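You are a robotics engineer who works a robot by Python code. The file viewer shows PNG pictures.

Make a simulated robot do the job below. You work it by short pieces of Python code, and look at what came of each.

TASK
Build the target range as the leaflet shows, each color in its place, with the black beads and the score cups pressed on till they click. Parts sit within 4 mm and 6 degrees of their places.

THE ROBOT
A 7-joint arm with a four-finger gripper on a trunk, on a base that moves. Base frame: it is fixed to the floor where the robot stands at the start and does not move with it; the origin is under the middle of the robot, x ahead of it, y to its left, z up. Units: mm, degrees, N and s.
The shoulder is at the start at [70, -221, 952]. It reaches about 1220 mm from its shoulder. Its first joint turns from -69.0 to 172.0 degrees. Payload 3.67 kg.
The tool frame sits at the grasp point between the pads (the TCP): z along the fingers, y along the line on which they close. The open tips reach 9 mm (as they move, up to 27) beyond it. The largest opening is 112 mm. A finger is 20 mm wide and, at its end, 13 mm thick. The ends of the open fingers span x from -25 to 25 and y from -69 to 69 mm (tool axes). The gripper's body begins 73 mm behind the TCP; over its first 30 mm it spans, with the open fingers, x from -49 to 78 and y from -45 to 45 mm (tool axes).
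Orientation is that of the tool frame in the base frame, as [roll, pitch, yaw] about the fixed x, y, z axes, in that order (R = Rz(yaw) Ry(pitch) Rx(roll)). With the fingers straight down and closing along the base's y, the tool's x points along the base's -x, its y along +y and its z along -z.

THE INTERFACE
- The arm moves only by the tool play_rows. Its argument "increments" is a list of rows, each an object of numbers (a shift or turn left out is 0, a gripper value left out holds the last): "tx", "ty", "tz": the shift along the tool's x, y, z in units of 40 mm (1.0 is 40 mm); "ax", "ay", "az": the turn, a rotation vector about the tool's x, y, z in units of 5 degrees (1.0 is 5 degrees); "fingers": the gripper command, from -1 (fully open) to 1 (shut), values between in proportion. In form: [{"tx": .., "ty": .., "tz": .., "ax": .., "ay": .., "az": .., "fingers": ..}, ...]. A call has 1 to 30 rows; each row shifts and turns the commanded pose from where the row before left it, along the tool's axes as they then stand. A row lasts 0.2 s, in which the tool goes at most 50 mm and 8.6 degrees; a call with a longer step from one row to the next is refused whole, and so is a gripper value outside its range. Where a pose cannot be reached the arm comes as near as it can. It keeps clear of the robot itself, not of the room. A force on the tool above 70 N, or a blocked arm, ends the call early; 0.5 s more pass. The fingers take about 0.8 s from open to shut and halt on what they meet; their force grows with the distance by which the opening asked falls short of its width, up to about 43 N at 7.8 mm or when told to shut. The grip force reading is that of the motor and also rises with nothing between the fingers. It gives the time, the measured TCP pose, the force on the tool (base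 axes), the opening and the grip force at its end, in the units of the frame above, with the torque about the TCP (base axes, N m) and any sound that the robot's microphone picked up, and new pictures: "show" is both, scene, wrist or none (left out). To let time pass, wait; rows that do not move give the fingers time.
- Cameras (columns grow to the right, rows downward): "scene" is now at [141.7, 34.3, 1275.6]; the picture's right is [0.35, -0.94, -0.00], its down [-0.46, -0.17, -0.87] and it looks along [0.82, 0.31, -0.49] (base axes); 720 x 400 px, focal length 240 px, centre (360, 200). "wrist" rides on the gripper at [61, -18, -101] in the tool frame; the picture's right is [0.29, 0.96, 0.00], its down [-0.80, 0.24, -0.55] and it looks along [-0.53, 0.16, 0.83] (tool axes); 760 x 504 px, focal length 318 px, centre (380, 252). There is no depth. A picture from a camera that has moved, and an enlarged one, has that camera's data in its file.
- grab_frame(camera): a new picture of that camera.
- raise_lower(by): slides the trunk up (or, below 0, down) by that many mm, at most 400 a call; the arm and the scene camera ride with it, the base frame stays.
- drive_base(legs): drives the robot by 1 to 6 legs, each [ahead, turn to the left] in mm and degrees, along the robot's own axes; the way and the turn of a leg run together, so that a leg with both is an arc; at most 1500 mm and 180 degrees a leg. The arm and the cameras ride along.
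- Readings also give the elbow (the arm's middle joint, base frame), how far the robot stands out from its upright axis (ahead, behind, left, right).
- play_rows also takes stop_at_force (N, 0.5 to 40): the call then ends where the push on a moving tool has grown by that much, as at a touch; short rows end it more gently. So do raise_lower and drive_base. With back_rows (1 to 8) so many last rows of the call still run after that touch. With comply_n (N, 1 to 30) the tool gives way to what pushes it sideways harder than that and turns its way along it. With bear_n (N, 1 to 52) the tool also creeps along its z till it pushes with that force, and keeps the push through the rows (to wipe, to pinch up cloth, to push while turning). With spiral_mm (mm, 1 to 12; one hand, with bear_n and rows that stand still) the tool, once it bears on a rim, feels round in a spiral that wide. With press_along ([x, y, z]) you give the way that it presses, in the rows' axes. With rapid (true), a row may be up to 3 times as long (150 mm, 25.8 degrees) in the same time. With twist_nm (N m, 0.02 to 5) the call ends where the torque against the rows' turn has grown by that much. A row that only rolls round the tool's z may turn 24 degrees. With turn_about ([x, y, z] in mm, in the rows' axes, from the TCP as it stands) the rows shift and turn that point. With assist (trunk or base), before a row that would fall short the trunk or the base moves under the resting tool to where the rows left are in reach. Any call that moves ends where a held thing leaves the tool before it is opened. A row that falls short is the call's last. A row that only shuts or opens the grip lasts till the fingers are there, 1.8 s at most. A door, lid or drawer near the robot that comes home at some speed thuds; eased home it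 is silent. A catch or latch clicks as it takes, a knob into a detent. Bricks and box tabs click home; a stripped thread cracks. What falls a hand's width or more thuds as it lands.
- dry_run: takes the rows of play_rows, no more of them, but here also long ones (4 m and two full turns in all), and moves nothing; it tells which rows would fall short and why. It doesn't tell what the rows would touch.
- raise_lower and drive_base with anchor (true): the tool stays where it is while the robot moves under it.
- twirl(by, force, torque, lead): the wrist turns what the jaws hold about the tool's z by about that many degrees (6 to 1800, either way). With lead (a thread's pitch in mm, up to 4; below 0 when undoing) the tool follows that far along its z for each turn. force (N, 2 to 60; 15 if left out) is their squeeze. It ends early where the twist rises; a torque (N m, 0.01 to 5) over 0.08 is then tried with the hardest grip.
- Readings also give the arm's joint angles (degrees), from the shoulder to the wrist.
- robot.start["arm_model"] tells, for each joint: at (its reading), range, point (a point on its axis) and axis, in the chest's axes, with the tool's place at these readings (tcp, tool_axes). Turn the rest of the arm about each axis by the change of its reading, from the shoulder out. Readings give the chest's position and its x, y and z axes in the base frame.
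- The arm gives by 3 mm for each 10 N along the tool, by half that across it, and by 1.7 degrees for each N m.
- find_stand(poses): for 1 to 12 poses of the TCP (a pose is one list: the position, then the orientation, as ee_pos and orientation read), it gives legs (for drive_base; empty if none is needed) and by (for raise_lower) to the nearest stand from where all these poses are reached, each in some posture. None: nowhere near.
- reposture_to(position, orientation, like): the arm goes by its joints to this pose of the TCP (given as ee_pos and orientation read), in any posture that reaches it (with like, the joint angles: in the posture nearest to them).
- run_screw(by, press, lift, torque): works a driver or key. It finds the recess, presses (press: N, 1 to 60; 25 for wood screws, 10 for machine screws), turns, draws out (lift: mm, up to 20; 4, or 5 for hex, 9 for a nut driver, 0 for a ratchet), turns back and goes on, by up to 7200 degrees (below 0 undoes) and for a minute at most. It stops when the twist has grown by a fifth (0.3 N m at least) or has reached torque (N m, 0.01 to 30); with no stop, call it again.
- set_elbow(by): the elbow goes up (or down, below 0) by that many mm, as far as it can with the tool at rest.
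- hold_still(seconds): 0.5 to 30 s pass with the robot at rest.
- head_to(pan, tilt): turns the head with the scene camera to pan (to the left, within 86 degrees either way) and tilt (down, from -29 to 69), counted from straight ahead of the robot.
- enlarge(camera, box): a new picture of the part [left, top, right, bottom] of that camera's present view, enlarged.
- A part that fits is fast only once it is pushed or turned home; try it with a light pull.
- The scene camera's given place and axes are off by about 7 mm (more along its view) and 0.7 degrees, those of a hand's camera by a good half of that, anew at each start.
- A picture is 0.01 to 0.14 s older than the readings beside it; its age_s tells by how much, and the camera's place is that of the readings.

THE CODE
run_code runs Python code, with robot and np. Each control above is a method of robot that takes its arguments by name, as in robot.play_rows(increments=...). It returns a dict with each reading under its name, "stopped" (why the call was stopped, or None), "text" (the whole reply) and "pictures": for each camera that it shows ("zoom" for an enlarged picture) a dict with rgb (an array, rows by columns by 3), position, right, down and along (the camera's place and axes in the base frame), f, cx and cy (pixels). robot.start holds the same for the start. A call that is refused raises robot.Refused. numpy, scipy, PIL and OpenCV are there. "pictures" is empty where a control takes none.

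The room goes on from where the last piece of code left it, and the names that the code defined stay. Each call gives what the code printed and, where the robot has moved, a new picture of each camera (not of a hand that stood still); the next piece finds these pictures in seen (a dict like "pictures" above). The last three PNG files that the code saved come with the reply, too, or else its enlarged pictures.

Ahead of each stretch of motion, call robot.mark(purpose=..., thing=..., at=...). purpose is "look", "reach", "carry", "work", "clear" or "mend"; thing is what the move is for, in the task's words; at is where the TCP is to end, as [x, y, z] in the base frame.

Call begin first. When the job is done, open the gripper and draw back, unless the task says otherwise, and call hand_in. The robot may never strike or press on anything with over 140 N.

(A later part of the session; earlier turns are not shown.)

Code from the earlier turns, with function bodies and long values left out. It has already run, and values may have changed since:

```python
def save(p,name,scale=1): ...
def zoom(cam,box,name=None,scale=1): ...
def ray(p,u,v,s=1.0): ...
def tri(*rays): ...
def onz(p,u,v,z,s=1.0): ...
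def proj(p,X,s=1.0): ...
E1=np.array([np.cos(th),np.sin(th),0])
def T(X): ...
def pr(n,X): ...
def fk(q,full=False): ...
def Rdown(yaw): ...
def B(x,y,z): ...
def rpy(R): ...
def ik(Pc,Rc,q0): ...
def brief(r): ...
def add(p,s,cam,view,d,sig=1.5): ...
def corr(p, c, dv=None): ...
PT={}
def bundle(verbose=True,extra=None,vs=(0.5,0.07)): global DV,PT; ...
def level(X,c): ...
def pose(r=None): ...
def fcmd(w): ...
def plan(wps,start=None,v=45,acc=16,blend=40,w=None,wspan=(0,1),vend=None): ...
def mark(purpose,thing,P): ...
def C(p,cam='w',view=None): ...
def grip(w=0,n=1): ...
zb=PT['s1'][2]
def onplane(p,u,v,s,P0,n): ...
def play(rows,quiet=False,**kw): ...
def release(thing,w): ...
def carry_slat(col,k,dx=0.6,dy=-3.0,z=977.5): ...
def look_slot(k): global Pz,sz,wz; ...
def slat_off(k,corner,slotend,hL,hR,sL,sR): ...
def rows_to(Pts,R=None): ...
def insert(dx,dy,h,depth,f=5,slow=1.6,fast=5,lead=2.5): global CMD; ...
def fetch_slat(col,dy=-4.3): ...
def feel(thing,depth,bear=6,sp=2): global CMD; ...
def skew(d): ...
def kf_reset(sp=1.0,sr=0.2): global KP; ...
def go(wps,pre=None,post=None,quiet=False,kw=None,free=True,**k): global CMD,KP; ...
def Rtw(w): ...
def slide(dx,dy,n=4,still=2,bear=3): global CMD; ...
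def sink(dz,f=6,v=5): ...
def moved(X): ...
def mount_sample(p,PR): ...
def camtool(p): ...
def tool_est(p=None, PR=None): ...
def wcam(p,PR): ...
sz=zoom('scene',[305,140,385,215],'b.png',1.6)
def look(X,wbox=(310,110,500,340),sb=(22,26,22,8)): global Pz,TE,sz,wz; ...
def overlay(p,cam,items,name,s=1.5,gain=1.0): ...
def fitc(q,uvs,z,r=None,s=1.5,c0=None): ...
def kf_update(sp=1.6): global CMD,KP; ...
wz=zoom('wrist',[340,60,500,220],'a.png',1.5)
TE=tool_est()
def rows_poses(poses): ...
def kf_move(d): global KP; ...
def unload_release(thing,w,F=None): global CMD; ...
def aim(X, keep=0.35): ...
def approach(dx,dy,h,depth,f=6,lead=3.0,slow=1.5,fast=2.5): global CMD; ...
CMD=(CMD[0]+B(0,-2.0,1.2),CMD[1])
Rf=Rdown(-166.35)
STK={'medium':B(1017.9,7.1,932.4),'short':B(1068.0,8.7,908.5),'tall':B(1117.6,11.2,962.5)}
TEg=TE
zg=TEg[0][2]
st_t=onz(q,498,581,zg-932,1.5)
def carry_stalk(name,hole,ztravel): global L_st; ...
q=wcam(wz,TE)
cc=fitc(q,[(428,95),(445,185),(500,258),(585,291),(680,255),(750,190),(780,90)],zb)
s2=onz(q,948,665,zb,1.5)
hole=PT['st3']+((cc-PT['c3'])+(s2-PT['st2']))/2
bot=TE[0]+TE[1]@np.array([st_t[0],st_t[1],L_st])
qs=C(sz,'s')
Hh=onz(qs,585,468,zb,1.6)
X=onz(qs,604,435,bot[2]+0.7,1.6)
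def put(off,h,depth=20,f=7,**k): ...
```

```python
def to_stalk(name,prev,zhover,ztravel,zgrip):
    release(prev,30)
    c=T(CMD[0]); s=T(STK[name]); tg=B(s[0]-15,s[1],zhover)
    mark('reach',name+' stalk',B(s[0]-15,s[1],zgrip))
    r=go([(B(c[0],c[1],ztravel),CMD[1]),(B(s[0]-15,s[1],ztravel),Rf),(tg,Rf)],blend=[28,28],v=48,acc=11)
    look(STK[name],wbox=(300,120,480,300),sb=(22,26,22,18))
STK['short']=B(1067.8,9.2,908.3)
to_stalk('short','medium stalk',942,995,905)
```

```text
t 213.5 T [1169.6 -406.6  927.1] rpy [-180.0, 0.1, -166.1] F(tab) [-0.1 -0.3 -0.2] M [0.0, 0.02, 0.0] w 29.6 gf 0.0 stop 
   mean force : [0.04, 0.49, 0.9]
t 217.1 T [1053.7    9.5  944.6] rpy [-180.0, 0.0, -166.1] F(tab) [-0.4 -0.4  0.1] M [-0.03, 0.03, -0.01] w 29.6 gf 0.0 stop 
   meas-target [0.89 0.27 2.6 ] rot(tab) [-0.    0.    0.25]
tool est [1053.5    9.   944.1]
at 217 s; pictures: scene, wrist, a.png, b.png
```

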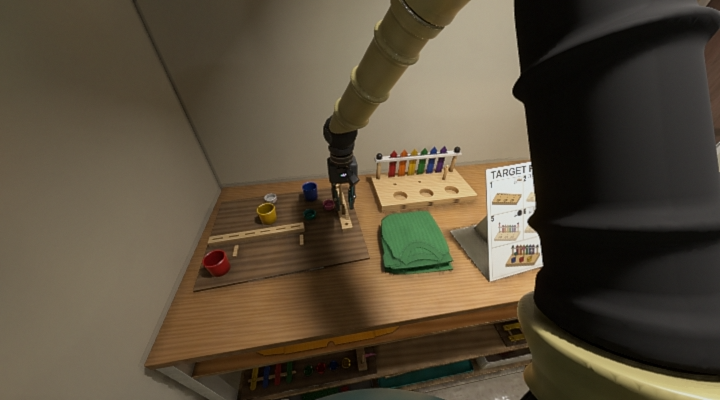

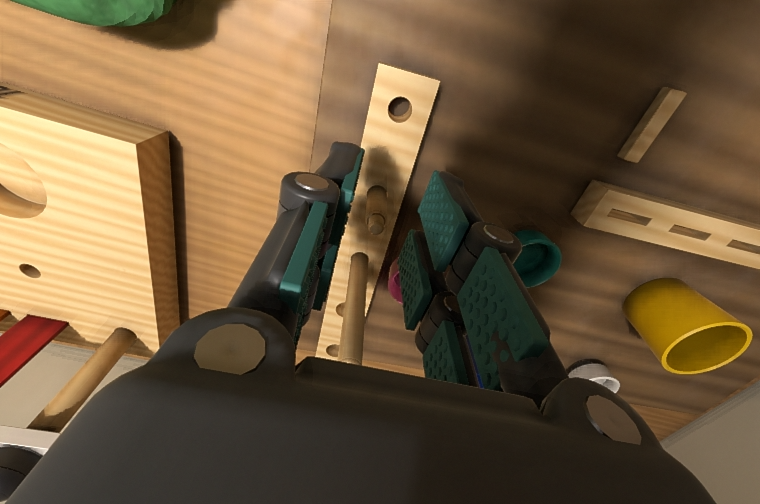

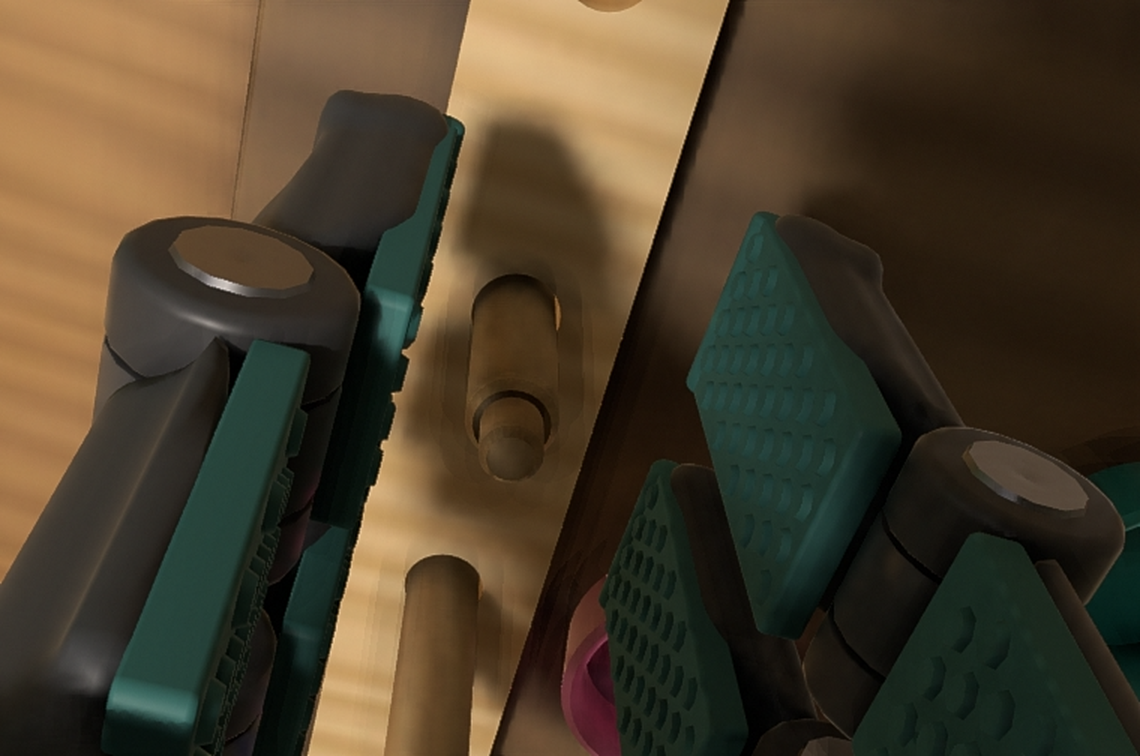

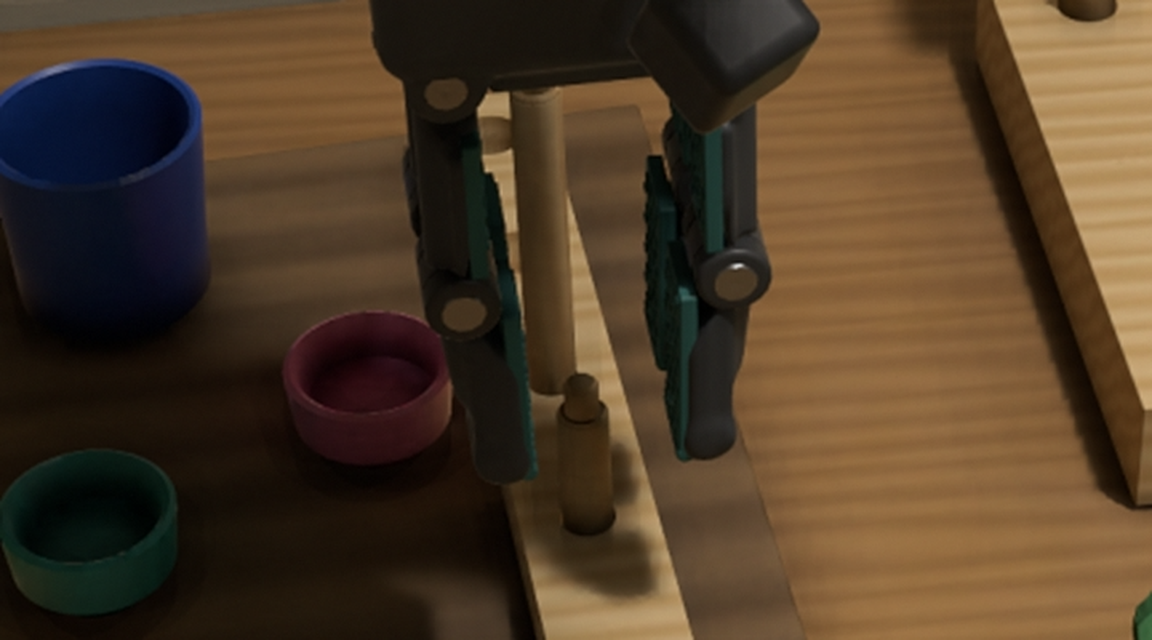

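```python
def grip_stalk(name,tip,foot,zgrip):
    global TEg,zg
    q=wcam(wz,TE); a1=onz(q,*tip,STK[name][2],1.5); a3=onz(q,*foot,866.7,1.5); pr('tip',a1); pr('foot',a3)
    X=(a1+a3)/2+Rf[:,0]*15; tg=aim([X[0],X[1],zgrip]); print(T(tg)); assert np.linalg.norm((tg-CMD[0])[:2])<5
    r=go([(tg+[0,0,18],Rf),(tg,Rf)],v=16,acc=7,blend=10,post=grip(4))
    look(STK[name],wbox=(310,150,470,330),sb=(22,22,22,22)); TEg=TE; zg=TE[0][2]
grip_stalk('short',(511,459),(515,312),905)
```

```text
tip                    [1034.   268.1  908.3]  table: [1068.2   10.   908.3]
foot                   [1033.4  267.8  866.7]  table: [1067.4    9.8  866.7]
[1052.6   10.1  904.6]
t 219.4 T [1051.4   10.7  904.7] rpy [-180.0, 0.2, -166.6] F(tab) [-0.5 -1.5 -0.1] M [0.01, -0.02, 0.01] w 11.8 gf 30.9 stop 
   meas-target [-1.21  0.55  0.07] rot(tab) [-0.   -0.2  -0.25]
tool est [1051.3    9.9  905.1]
at 219 s; pictures: scene, wrist, a.png, b.png
```

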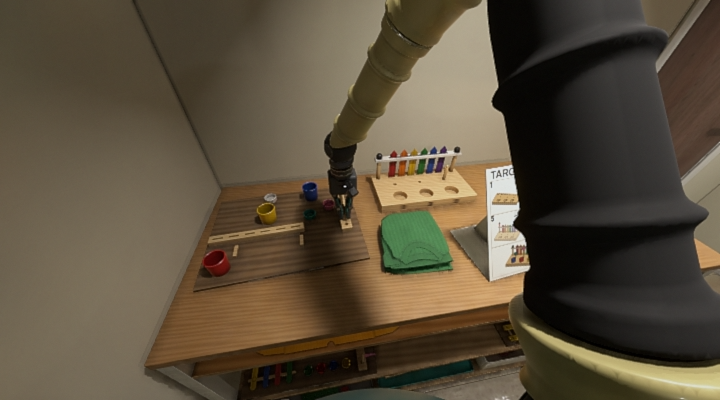

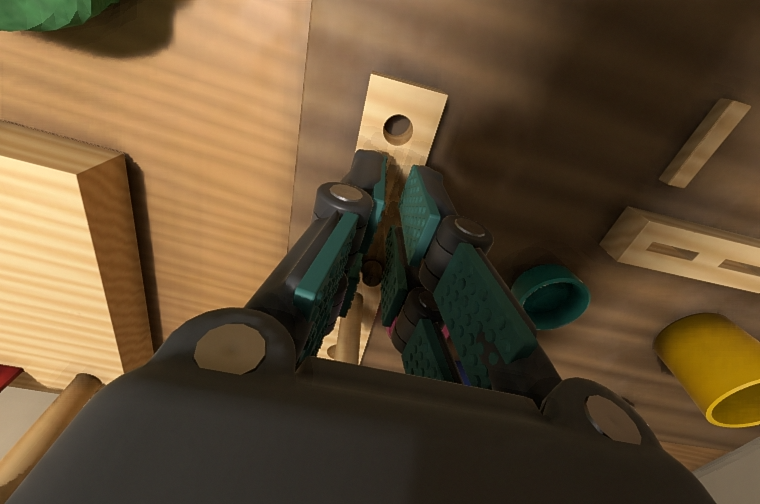

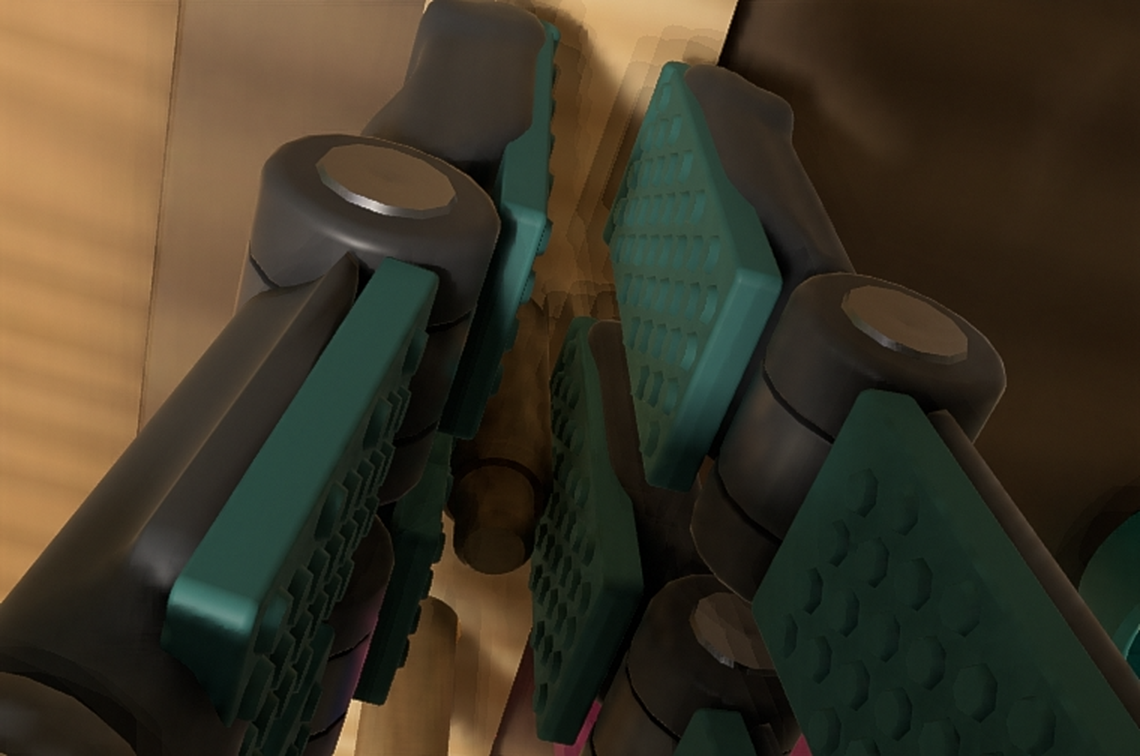

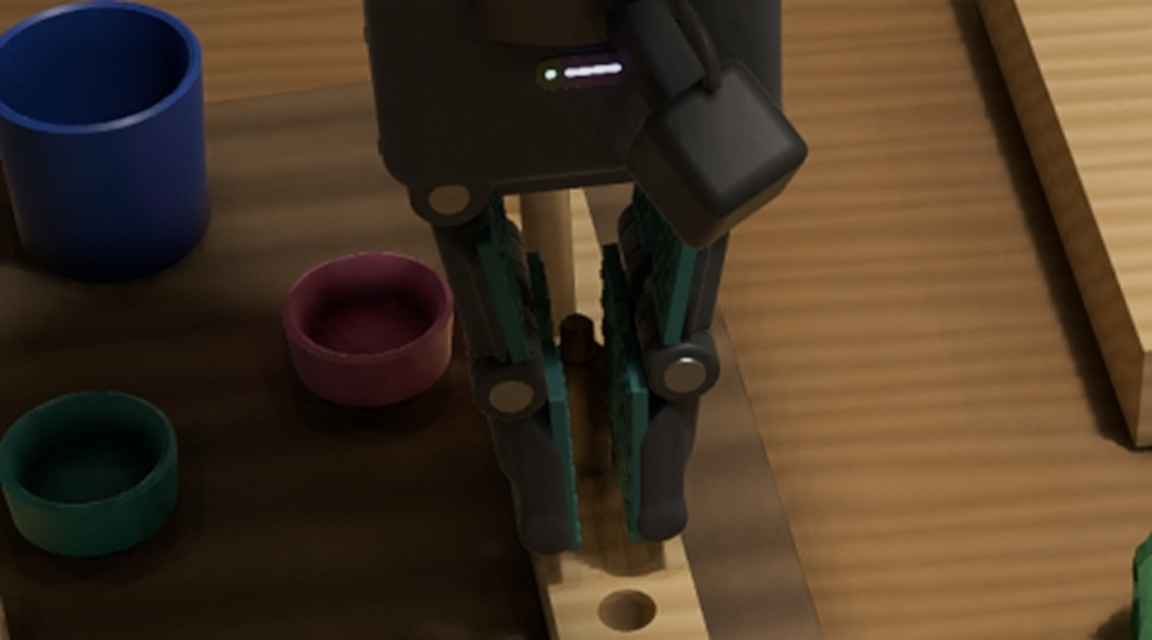

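```python
q=camtool(wz); st_t=onz(q,493,550,zg-908,1.5); print('tip in tool',st_t); st_t[1]=0; st_t[0]+=0.3
carry_stalk('short stalk','st1',978)
```

```text
tip in tool [-17.    0.5  -2.9]
t 222.4 T [1172.7 -205.   939. ] rpy [-180.0, 0.2, -166.6] F(tab) [-0.2  0.3 -0.3] M [-0.01, 0.03, 0.02] w 11.8 gf 31.2 stop 
   meas-target [0.83 1.21 0.61] rot(tab) [-0.   -0.2  -0.25]
tool est [1172.5 -205.8  938.4]
at 222 s; pictures: scene, wrist, a.png, b.png
```

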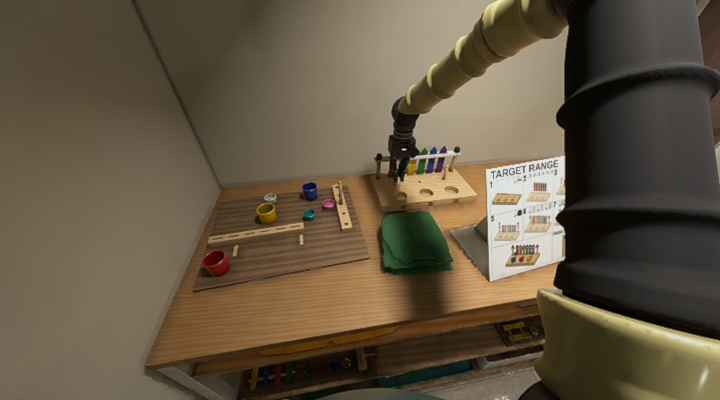

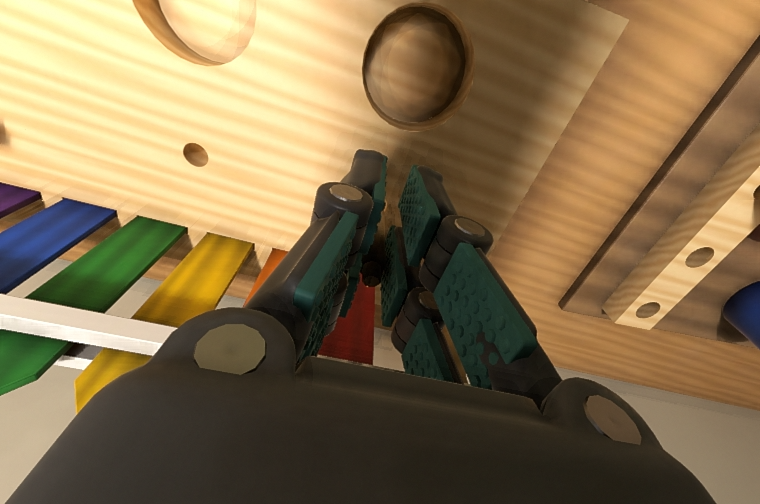

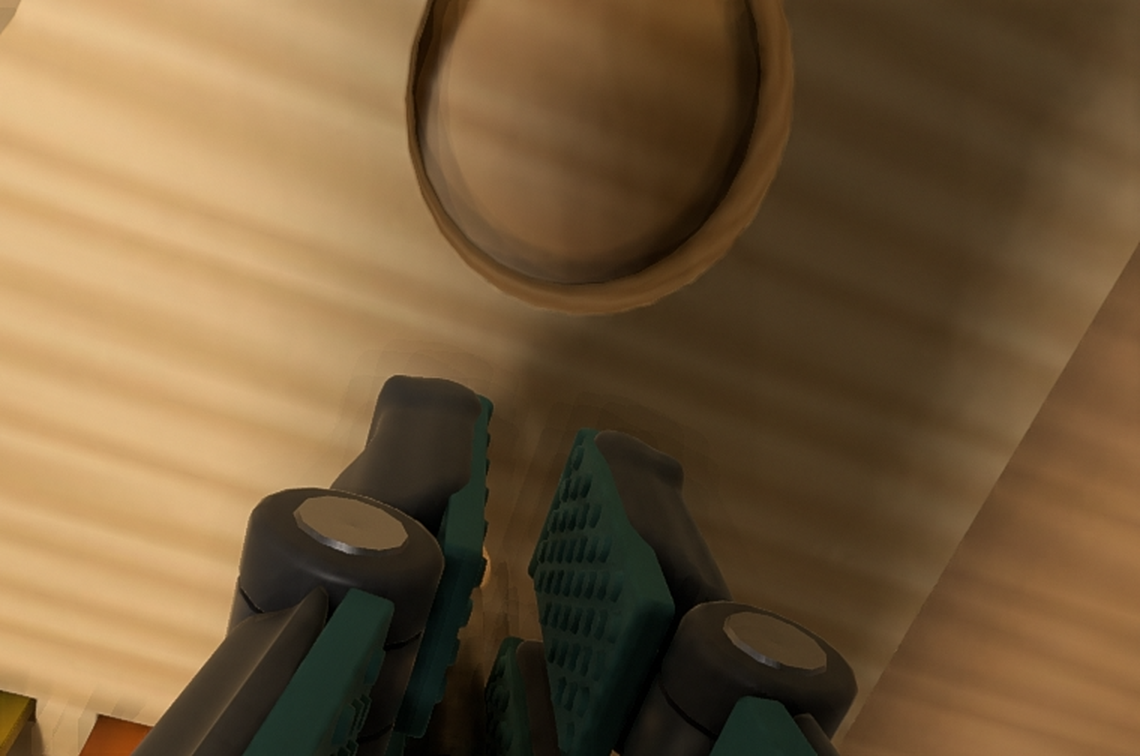

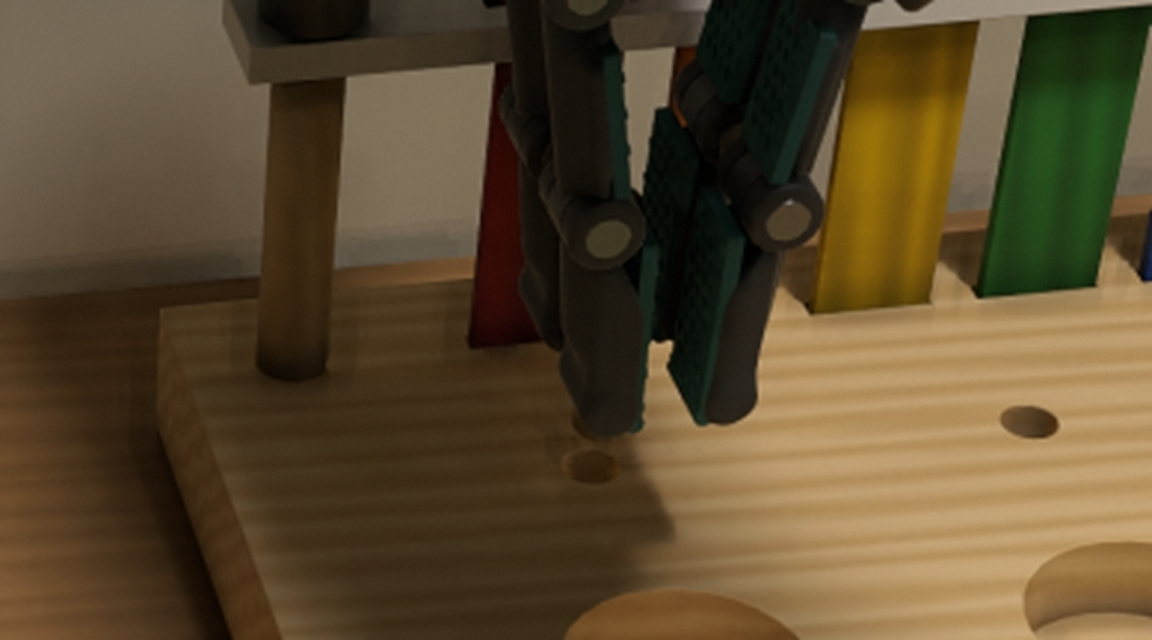

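```python
q=wcam(wz,TE); cc=fitc(q,[(407,110),(425,200),(490,282),(590,315),(690,283),(760,200),(793,100)],zb); print('c1',T(cc-PT['c1'])); s2=onz(wcam(seen['wrist'],TE),195.7,154.8,zb); print('st2',T(s2-PT['st2']))
hole=PT['st1']+((cc-PT['c1'])+(s2-PT['st2']))/2; pr('hole',hole); pr('edge',onz(q,492,575,zb,1.5))
bot=TE[0]+TE[1]@np.array([st_t[0],st_t[1],L_st]); pr('bottom',bot); ow=T(bot-hole); print('offset',ow)
qs=C(sz,'s'); Hh=onz(qs,589,466,zb,1.6); pr('hole head',Hh); oh=T(onplane(qs,599,425,1.6,Hh+E1*ow[0],E1)-Hh); print('on x',oh)
print('CMD',T(CMD[0]))
```

```text
r 25.89 res [0.01, 0.01, -0.12, 0.08, 0.18, -0.3, 0.14]
c1 [ 0.   1.4 -0. ]
st2 [-0.9  0.9 -0. ]
hole                   [1202.5   88.4  873.3]  table: [1188.1 -205.2  873.3]
edge                   [1200.3   94.7  873.3]  table: [1187.5 -198.4  873.3]
bottom                 [1203.9   87.8  881.4]  table: [1189.3 -206.1  881.4]
offset [ 1.2 -0.9  8. ]
hole head              [1203.3   87.8  873.3]  table: [1188.8 -205.9  873.3]
on x [ 1.2 -1.6  9.9]
CMD [1172.  -206.   938.6]
at 222 s; pictures: none, as the robot has not moved
```

```python
d=put((1.0,-1.2),8.2)
look(PT['st1'],wbox=(300,40,520,260),sb=(22,26,22,10))
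```

```text
cmd shift [-0.7  1.3]
t 224.4 T [1170.9 -204.6  927.4] rpy [-179.9, 0.2, -166.6] F(tab) [-0.2 -1.4 -0.2] M [-0.04, -0.03, 0.01] w 11.8 gf 30.9 stop stopped in row 8: the force on the tool changed by as much as was asked; the commanded pose now lies on the row's line, as far along as the tool got
depth 2.8
tool est [1170.4 -204.8  927.9]
at 224 s; pictures: scene, wrist, a.png, b.png
```

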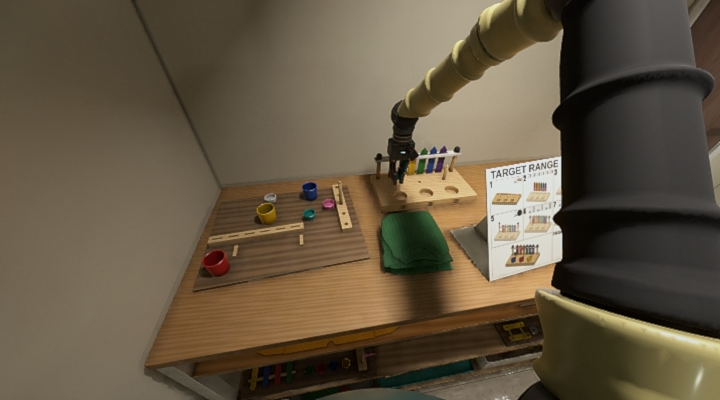

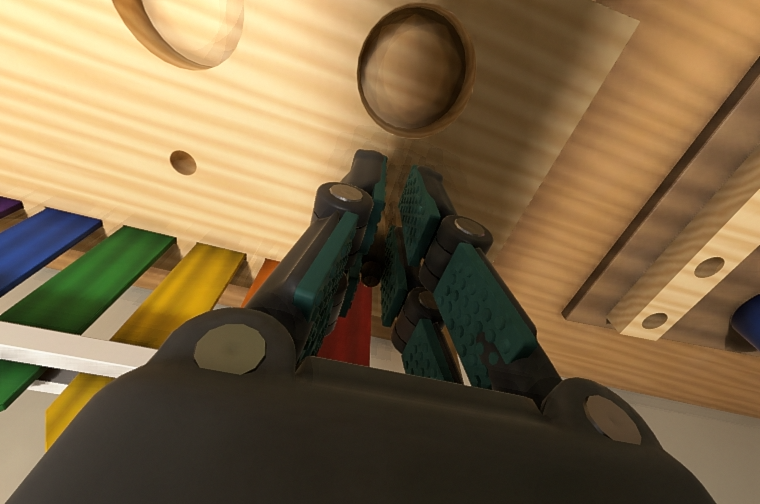

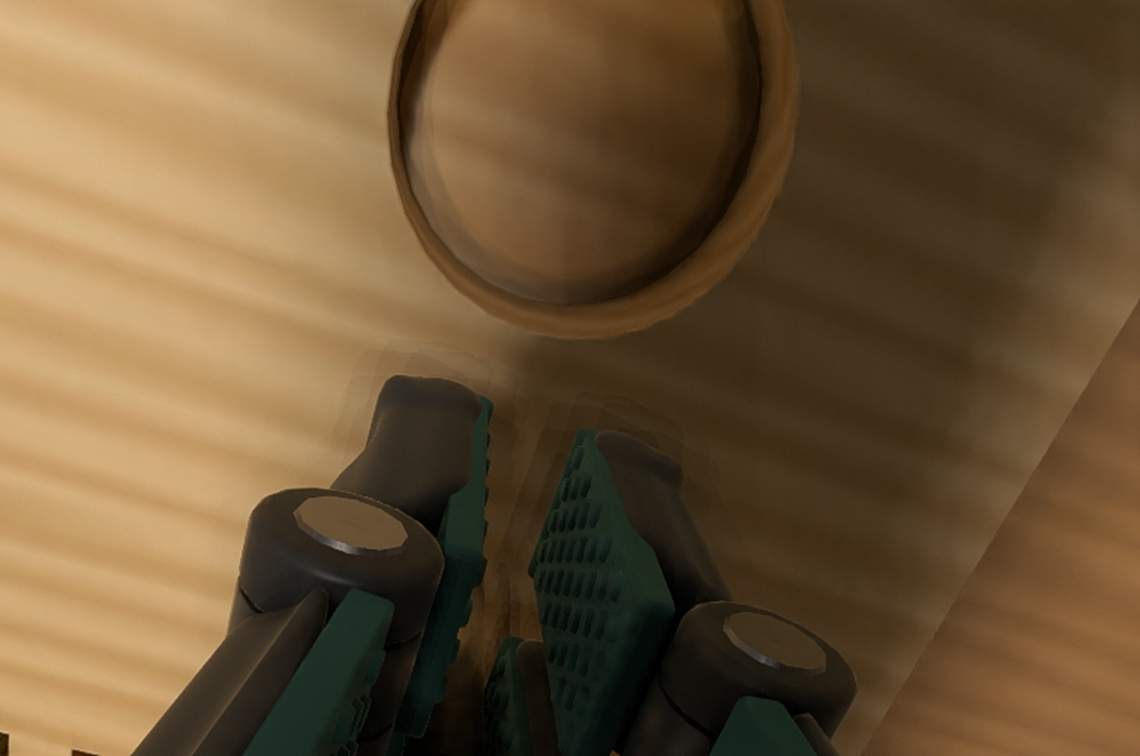

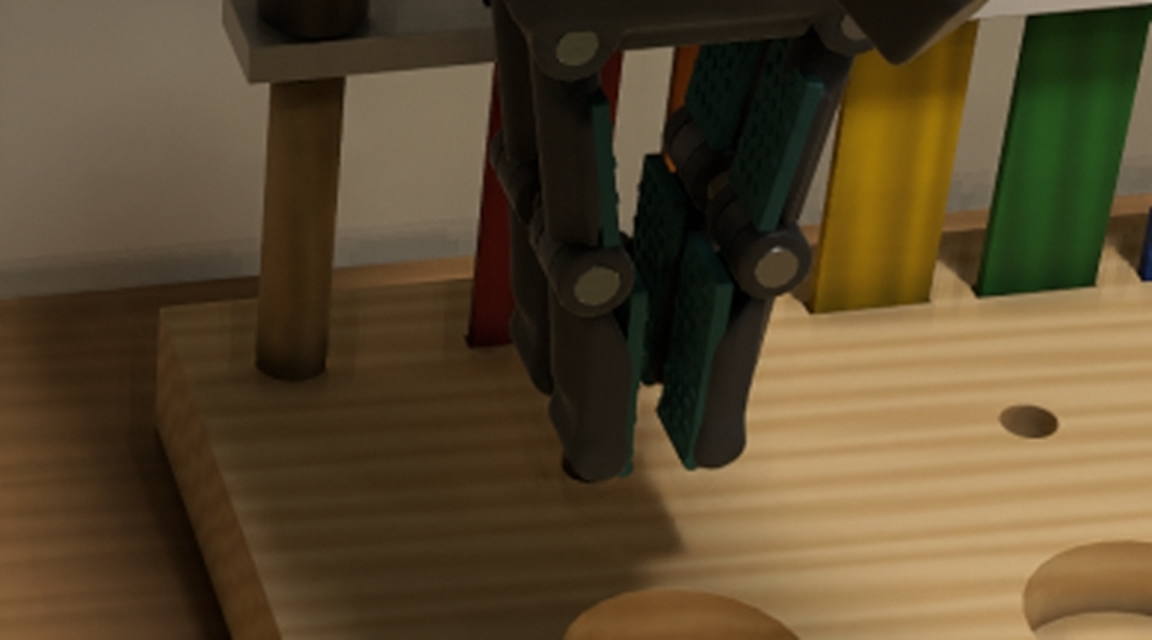

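```python
z0=pose()[0][2]
r=go([(CMD[0]+B(0.3,-0.5,-3),Rf),(CMD[0]+B(0.3,-0.5,-22),Rf)],v=5,acc=3,blend=1,kw=dict(stop_at_force=7),free=False); print('sank',z0-pose()[0][2])
look(PT['st1'],wbox=(300,40,520,260),sb=(22,26,22,10)); print('bottom',TE[0][2]-L_st)
```

```text
t 226.3 T [1172.  -205.6  908.9] rpy [-180.0, 0.2, -166.6] F(tab) [-0.9  0.4  1.7] M [-0.01, -0.04, 0.0] w 11.8 gf 31.1 stop stopped in row 6: the force on the tool changed by as much as was asked; the commanded pose now lies on the row's line, as far along as the tool got
sank 18.5
tool est [1171.3 -205.4  908.8]
bottom 851.7493309588258
at 226 s; pictures: scene, wrist, a.png, b.png
```

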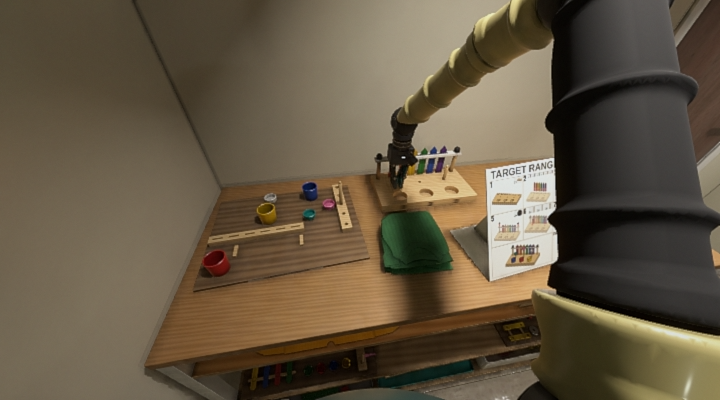

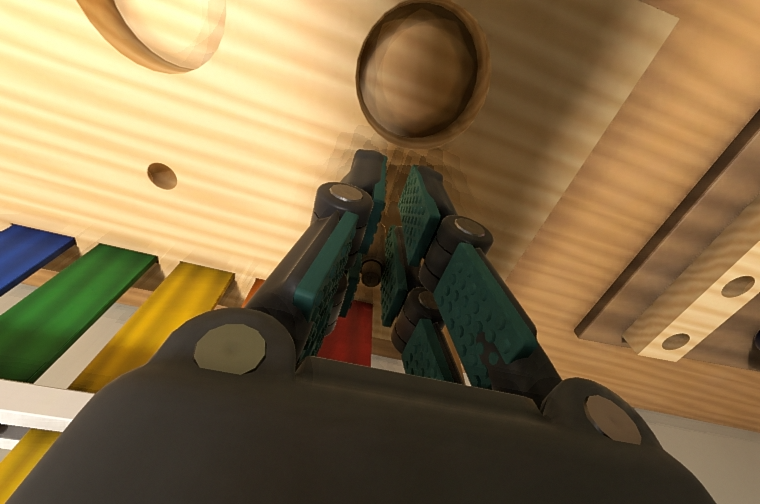

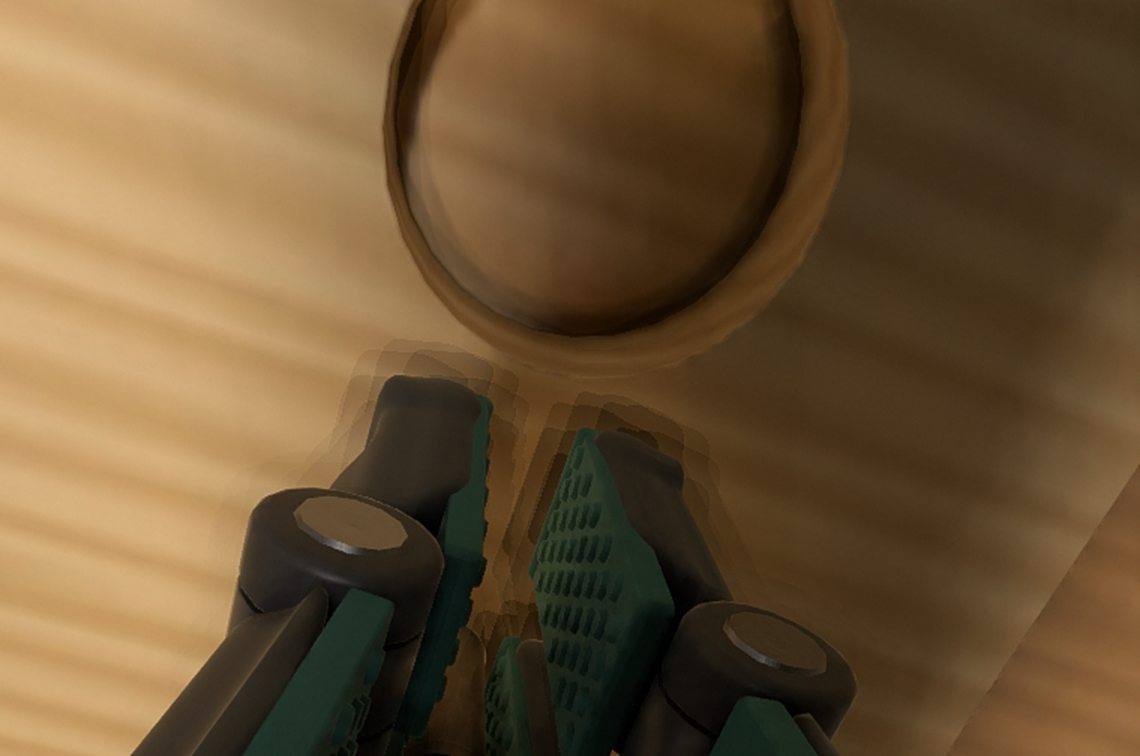

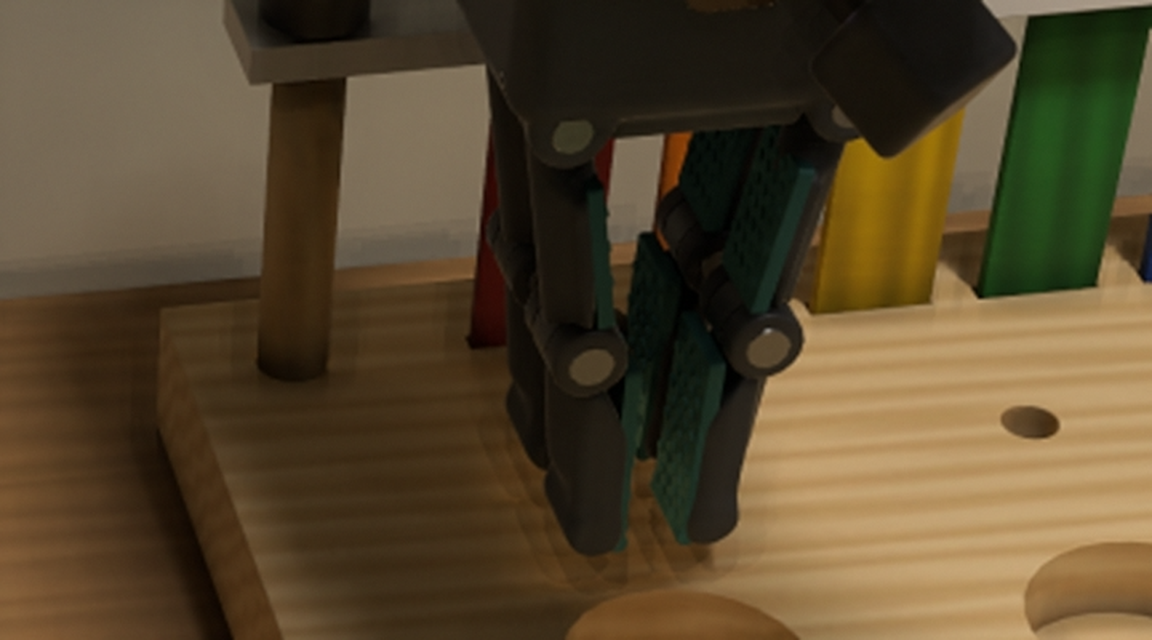

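```python
STK['tall']=B(1117.6,11.8,962.5)
to_stalk('tall','short stalk',997,1022,948)
```

```text
t 227.0 T [1171.5 -205.5  908.8] rpy [179.9, 0.2, -166.6] F(tab) [ 0.8 -0.9 -0.2] M [0.0, 0.05, -0.04] w 29.6 gf 0.0 stop 
   mean force : [-0.54, 0.16, 1.07]
t 229.8 T [1103.3   12.   996. ] rpy [-180.0, 0.2, -166.6] F(tab) [ 0.5 -0.  -0.6] M [-0.02, 0.03, 0.0] w 29.6 gf 0.1 stop 
   meas-target [ 0.69  0.25 -1.  ] rot(tab) [-0.   -0.2  -0.25]
tool est [1102.8   12.1  996.2]
at 230 s; pictures: scene, wrist, a.png, b.png
```

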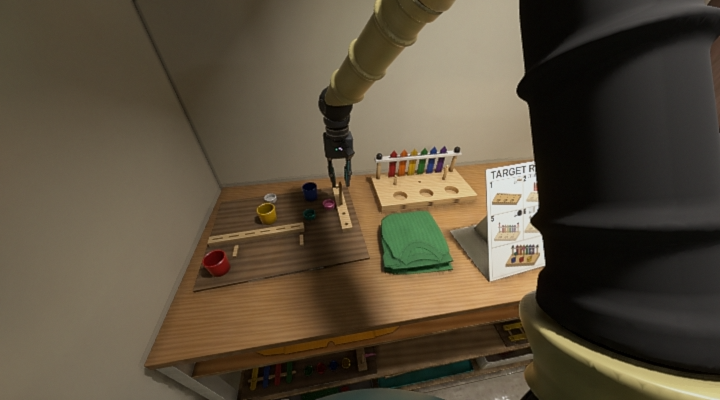

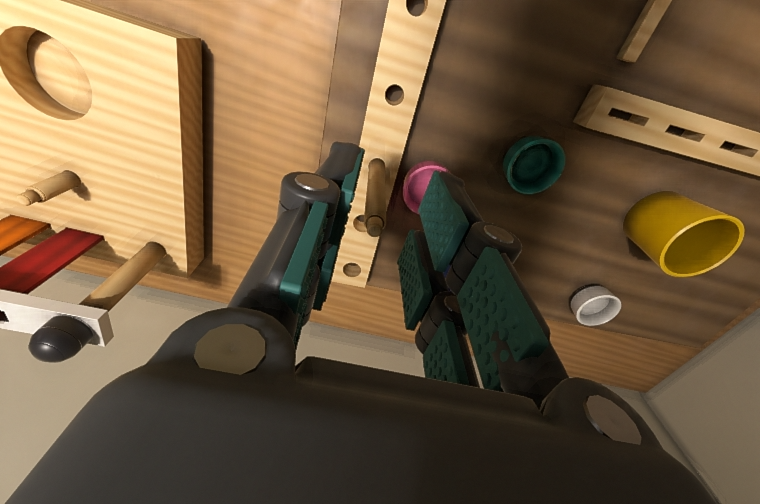

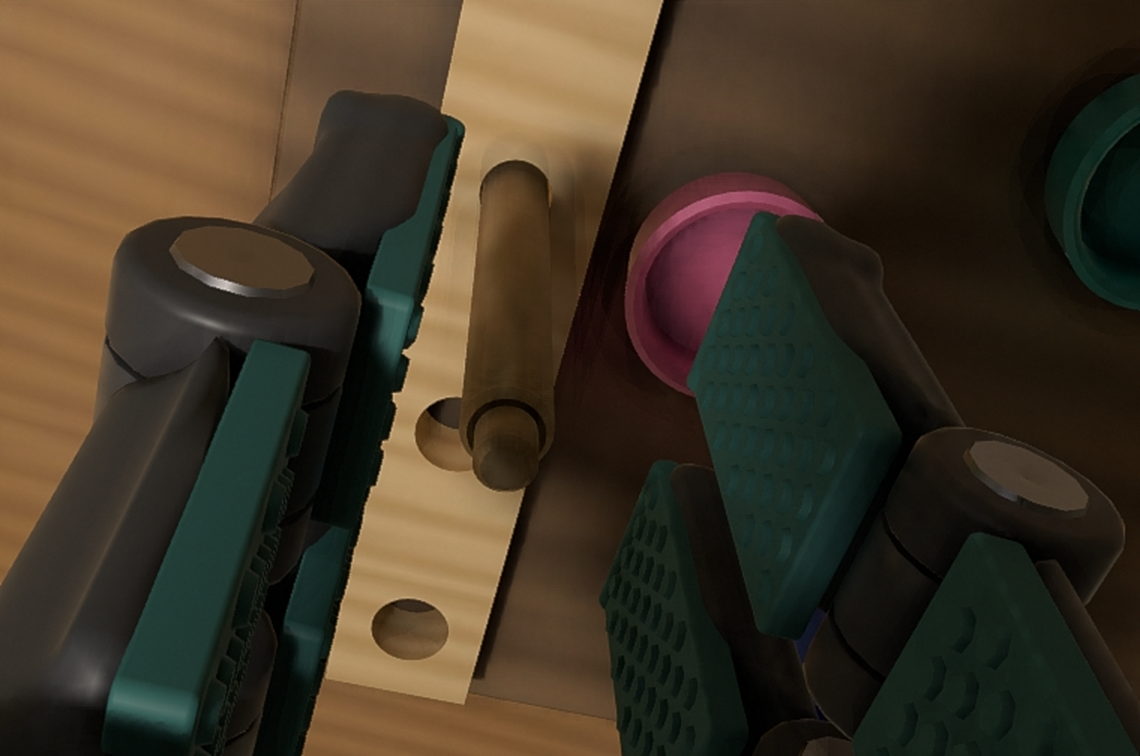

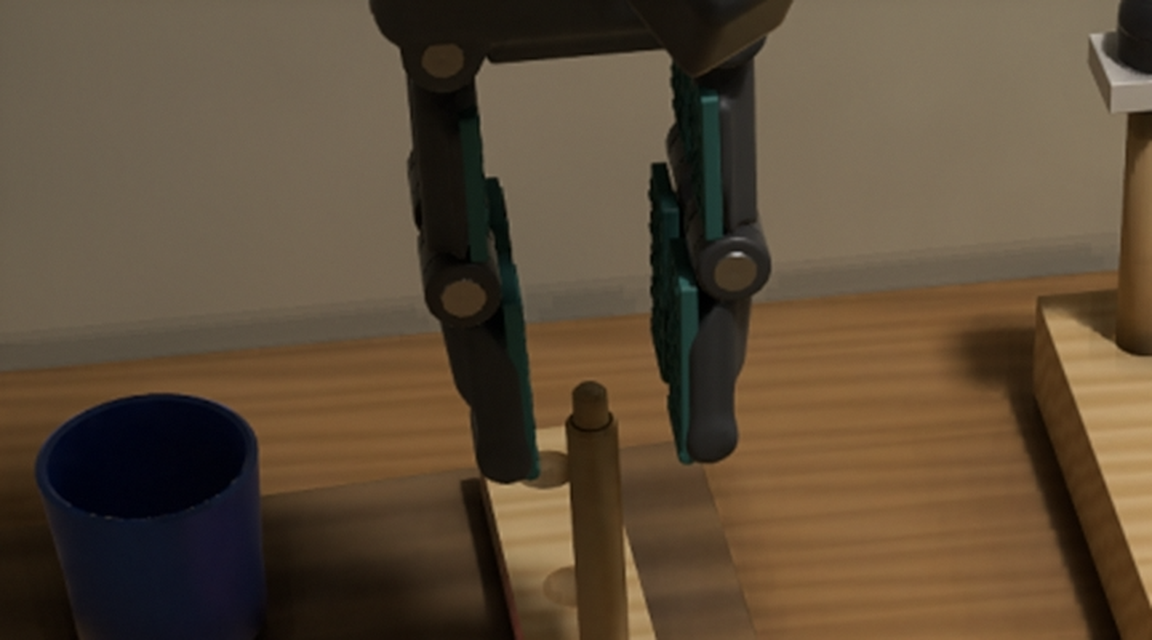

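```python
w22=zoom('wrist',[480,110,640,340]); TE22=TE
grip_stalk('tall',(505,467),(516,194),948)
save(w22,'c.png',1.5)
```

```text
tip                    [1081.5  282.4  962.5]  table: [1117.7   12.4  962.5]
foot                   [1081.1  282.4  866.7]  table: [1117.3   12.5  866.7]
[1102.5   12.4  948.1]
t 231.7 T [1102.7   12.4  947.8] rpy [179.9, 0.2, -166.6] F(tab) [-0.1 -0.6 -0.1] M [-0.01, -0.01, 0.01] w 12.1 gf 31.6 stop 
   meas-target [ 0.2  -0.02 -0.28] rot(tab) [ 0.1  -0.2  -0.25]
tool est [1102.8   11.5  948.2]
at 232 s; pictures: scene, wrist, a.png, b.png, c.png
```

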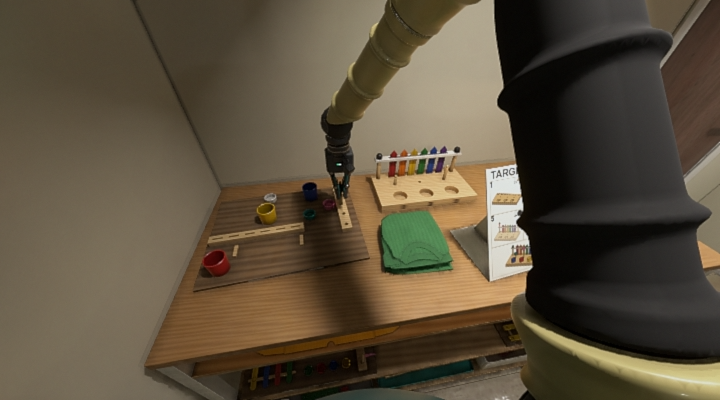

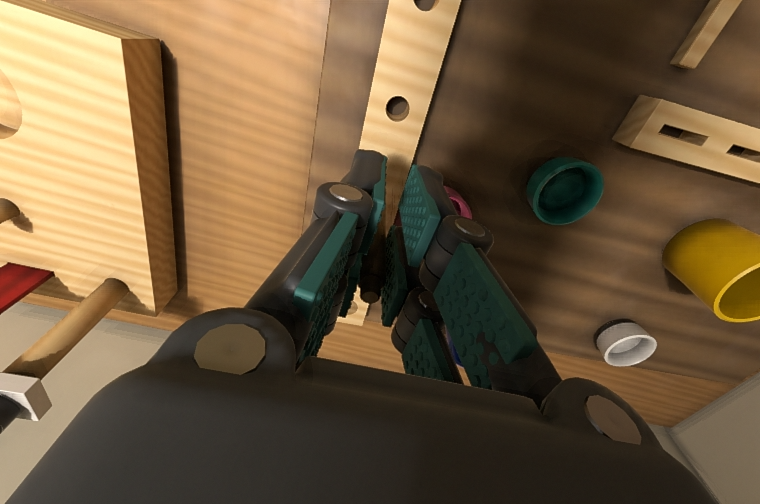

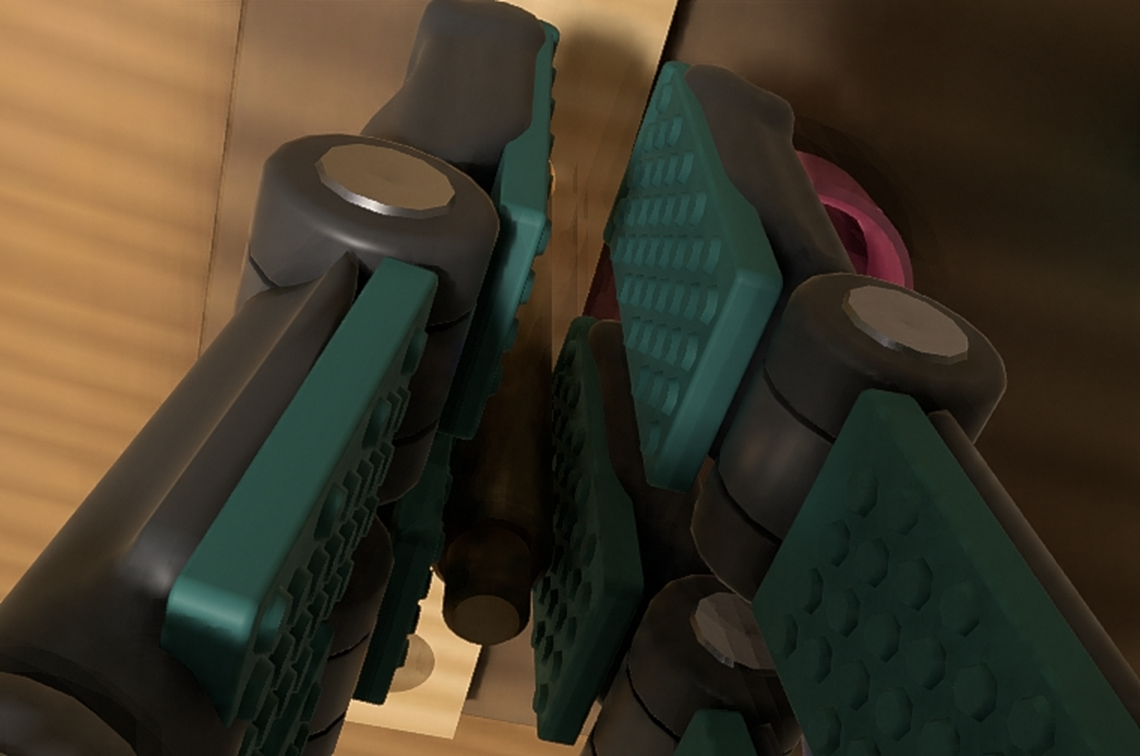

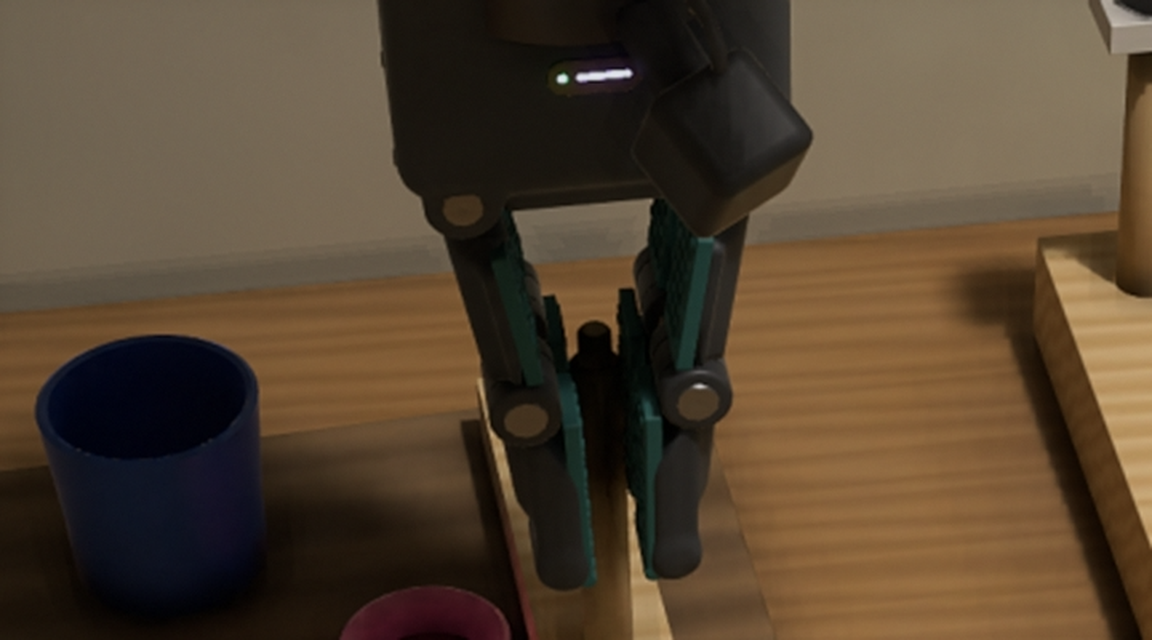

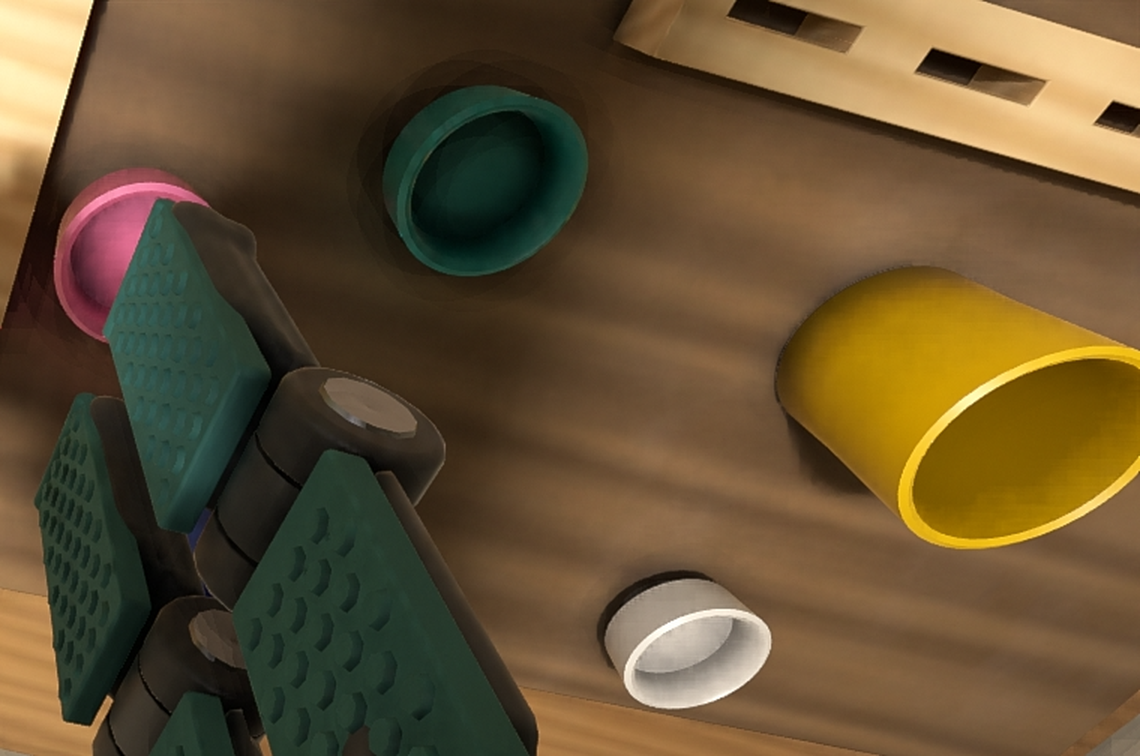

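```python
q=camtool(wz); st_t=onz(q,488,619,zg-962.3,1.5); print('tip in tool',st_t); st_t[1]=0; st_t[0]+=0.3
carry_stalk('tall stalk','st2',1028)
```

```text
tip in tool [-15.9  -0.  -14.1]
t 235.0 T [1172.2 -306.5  982.1] rpy [179.9, 0.1, -166.6] F(tab) [-0.  -0.1 -0.3] M [-0.02, -0.01, 0.03] w 12.1 gf 30.8 stop 
   meas-target [ 0.13 -0.24  0.61] rot(tab) [ 0.1  -0.1  -0.25]
tool est [1172.7 -307.5  981.8]
at 235 s; pictures: scene, wrist, a.png, b.png
```

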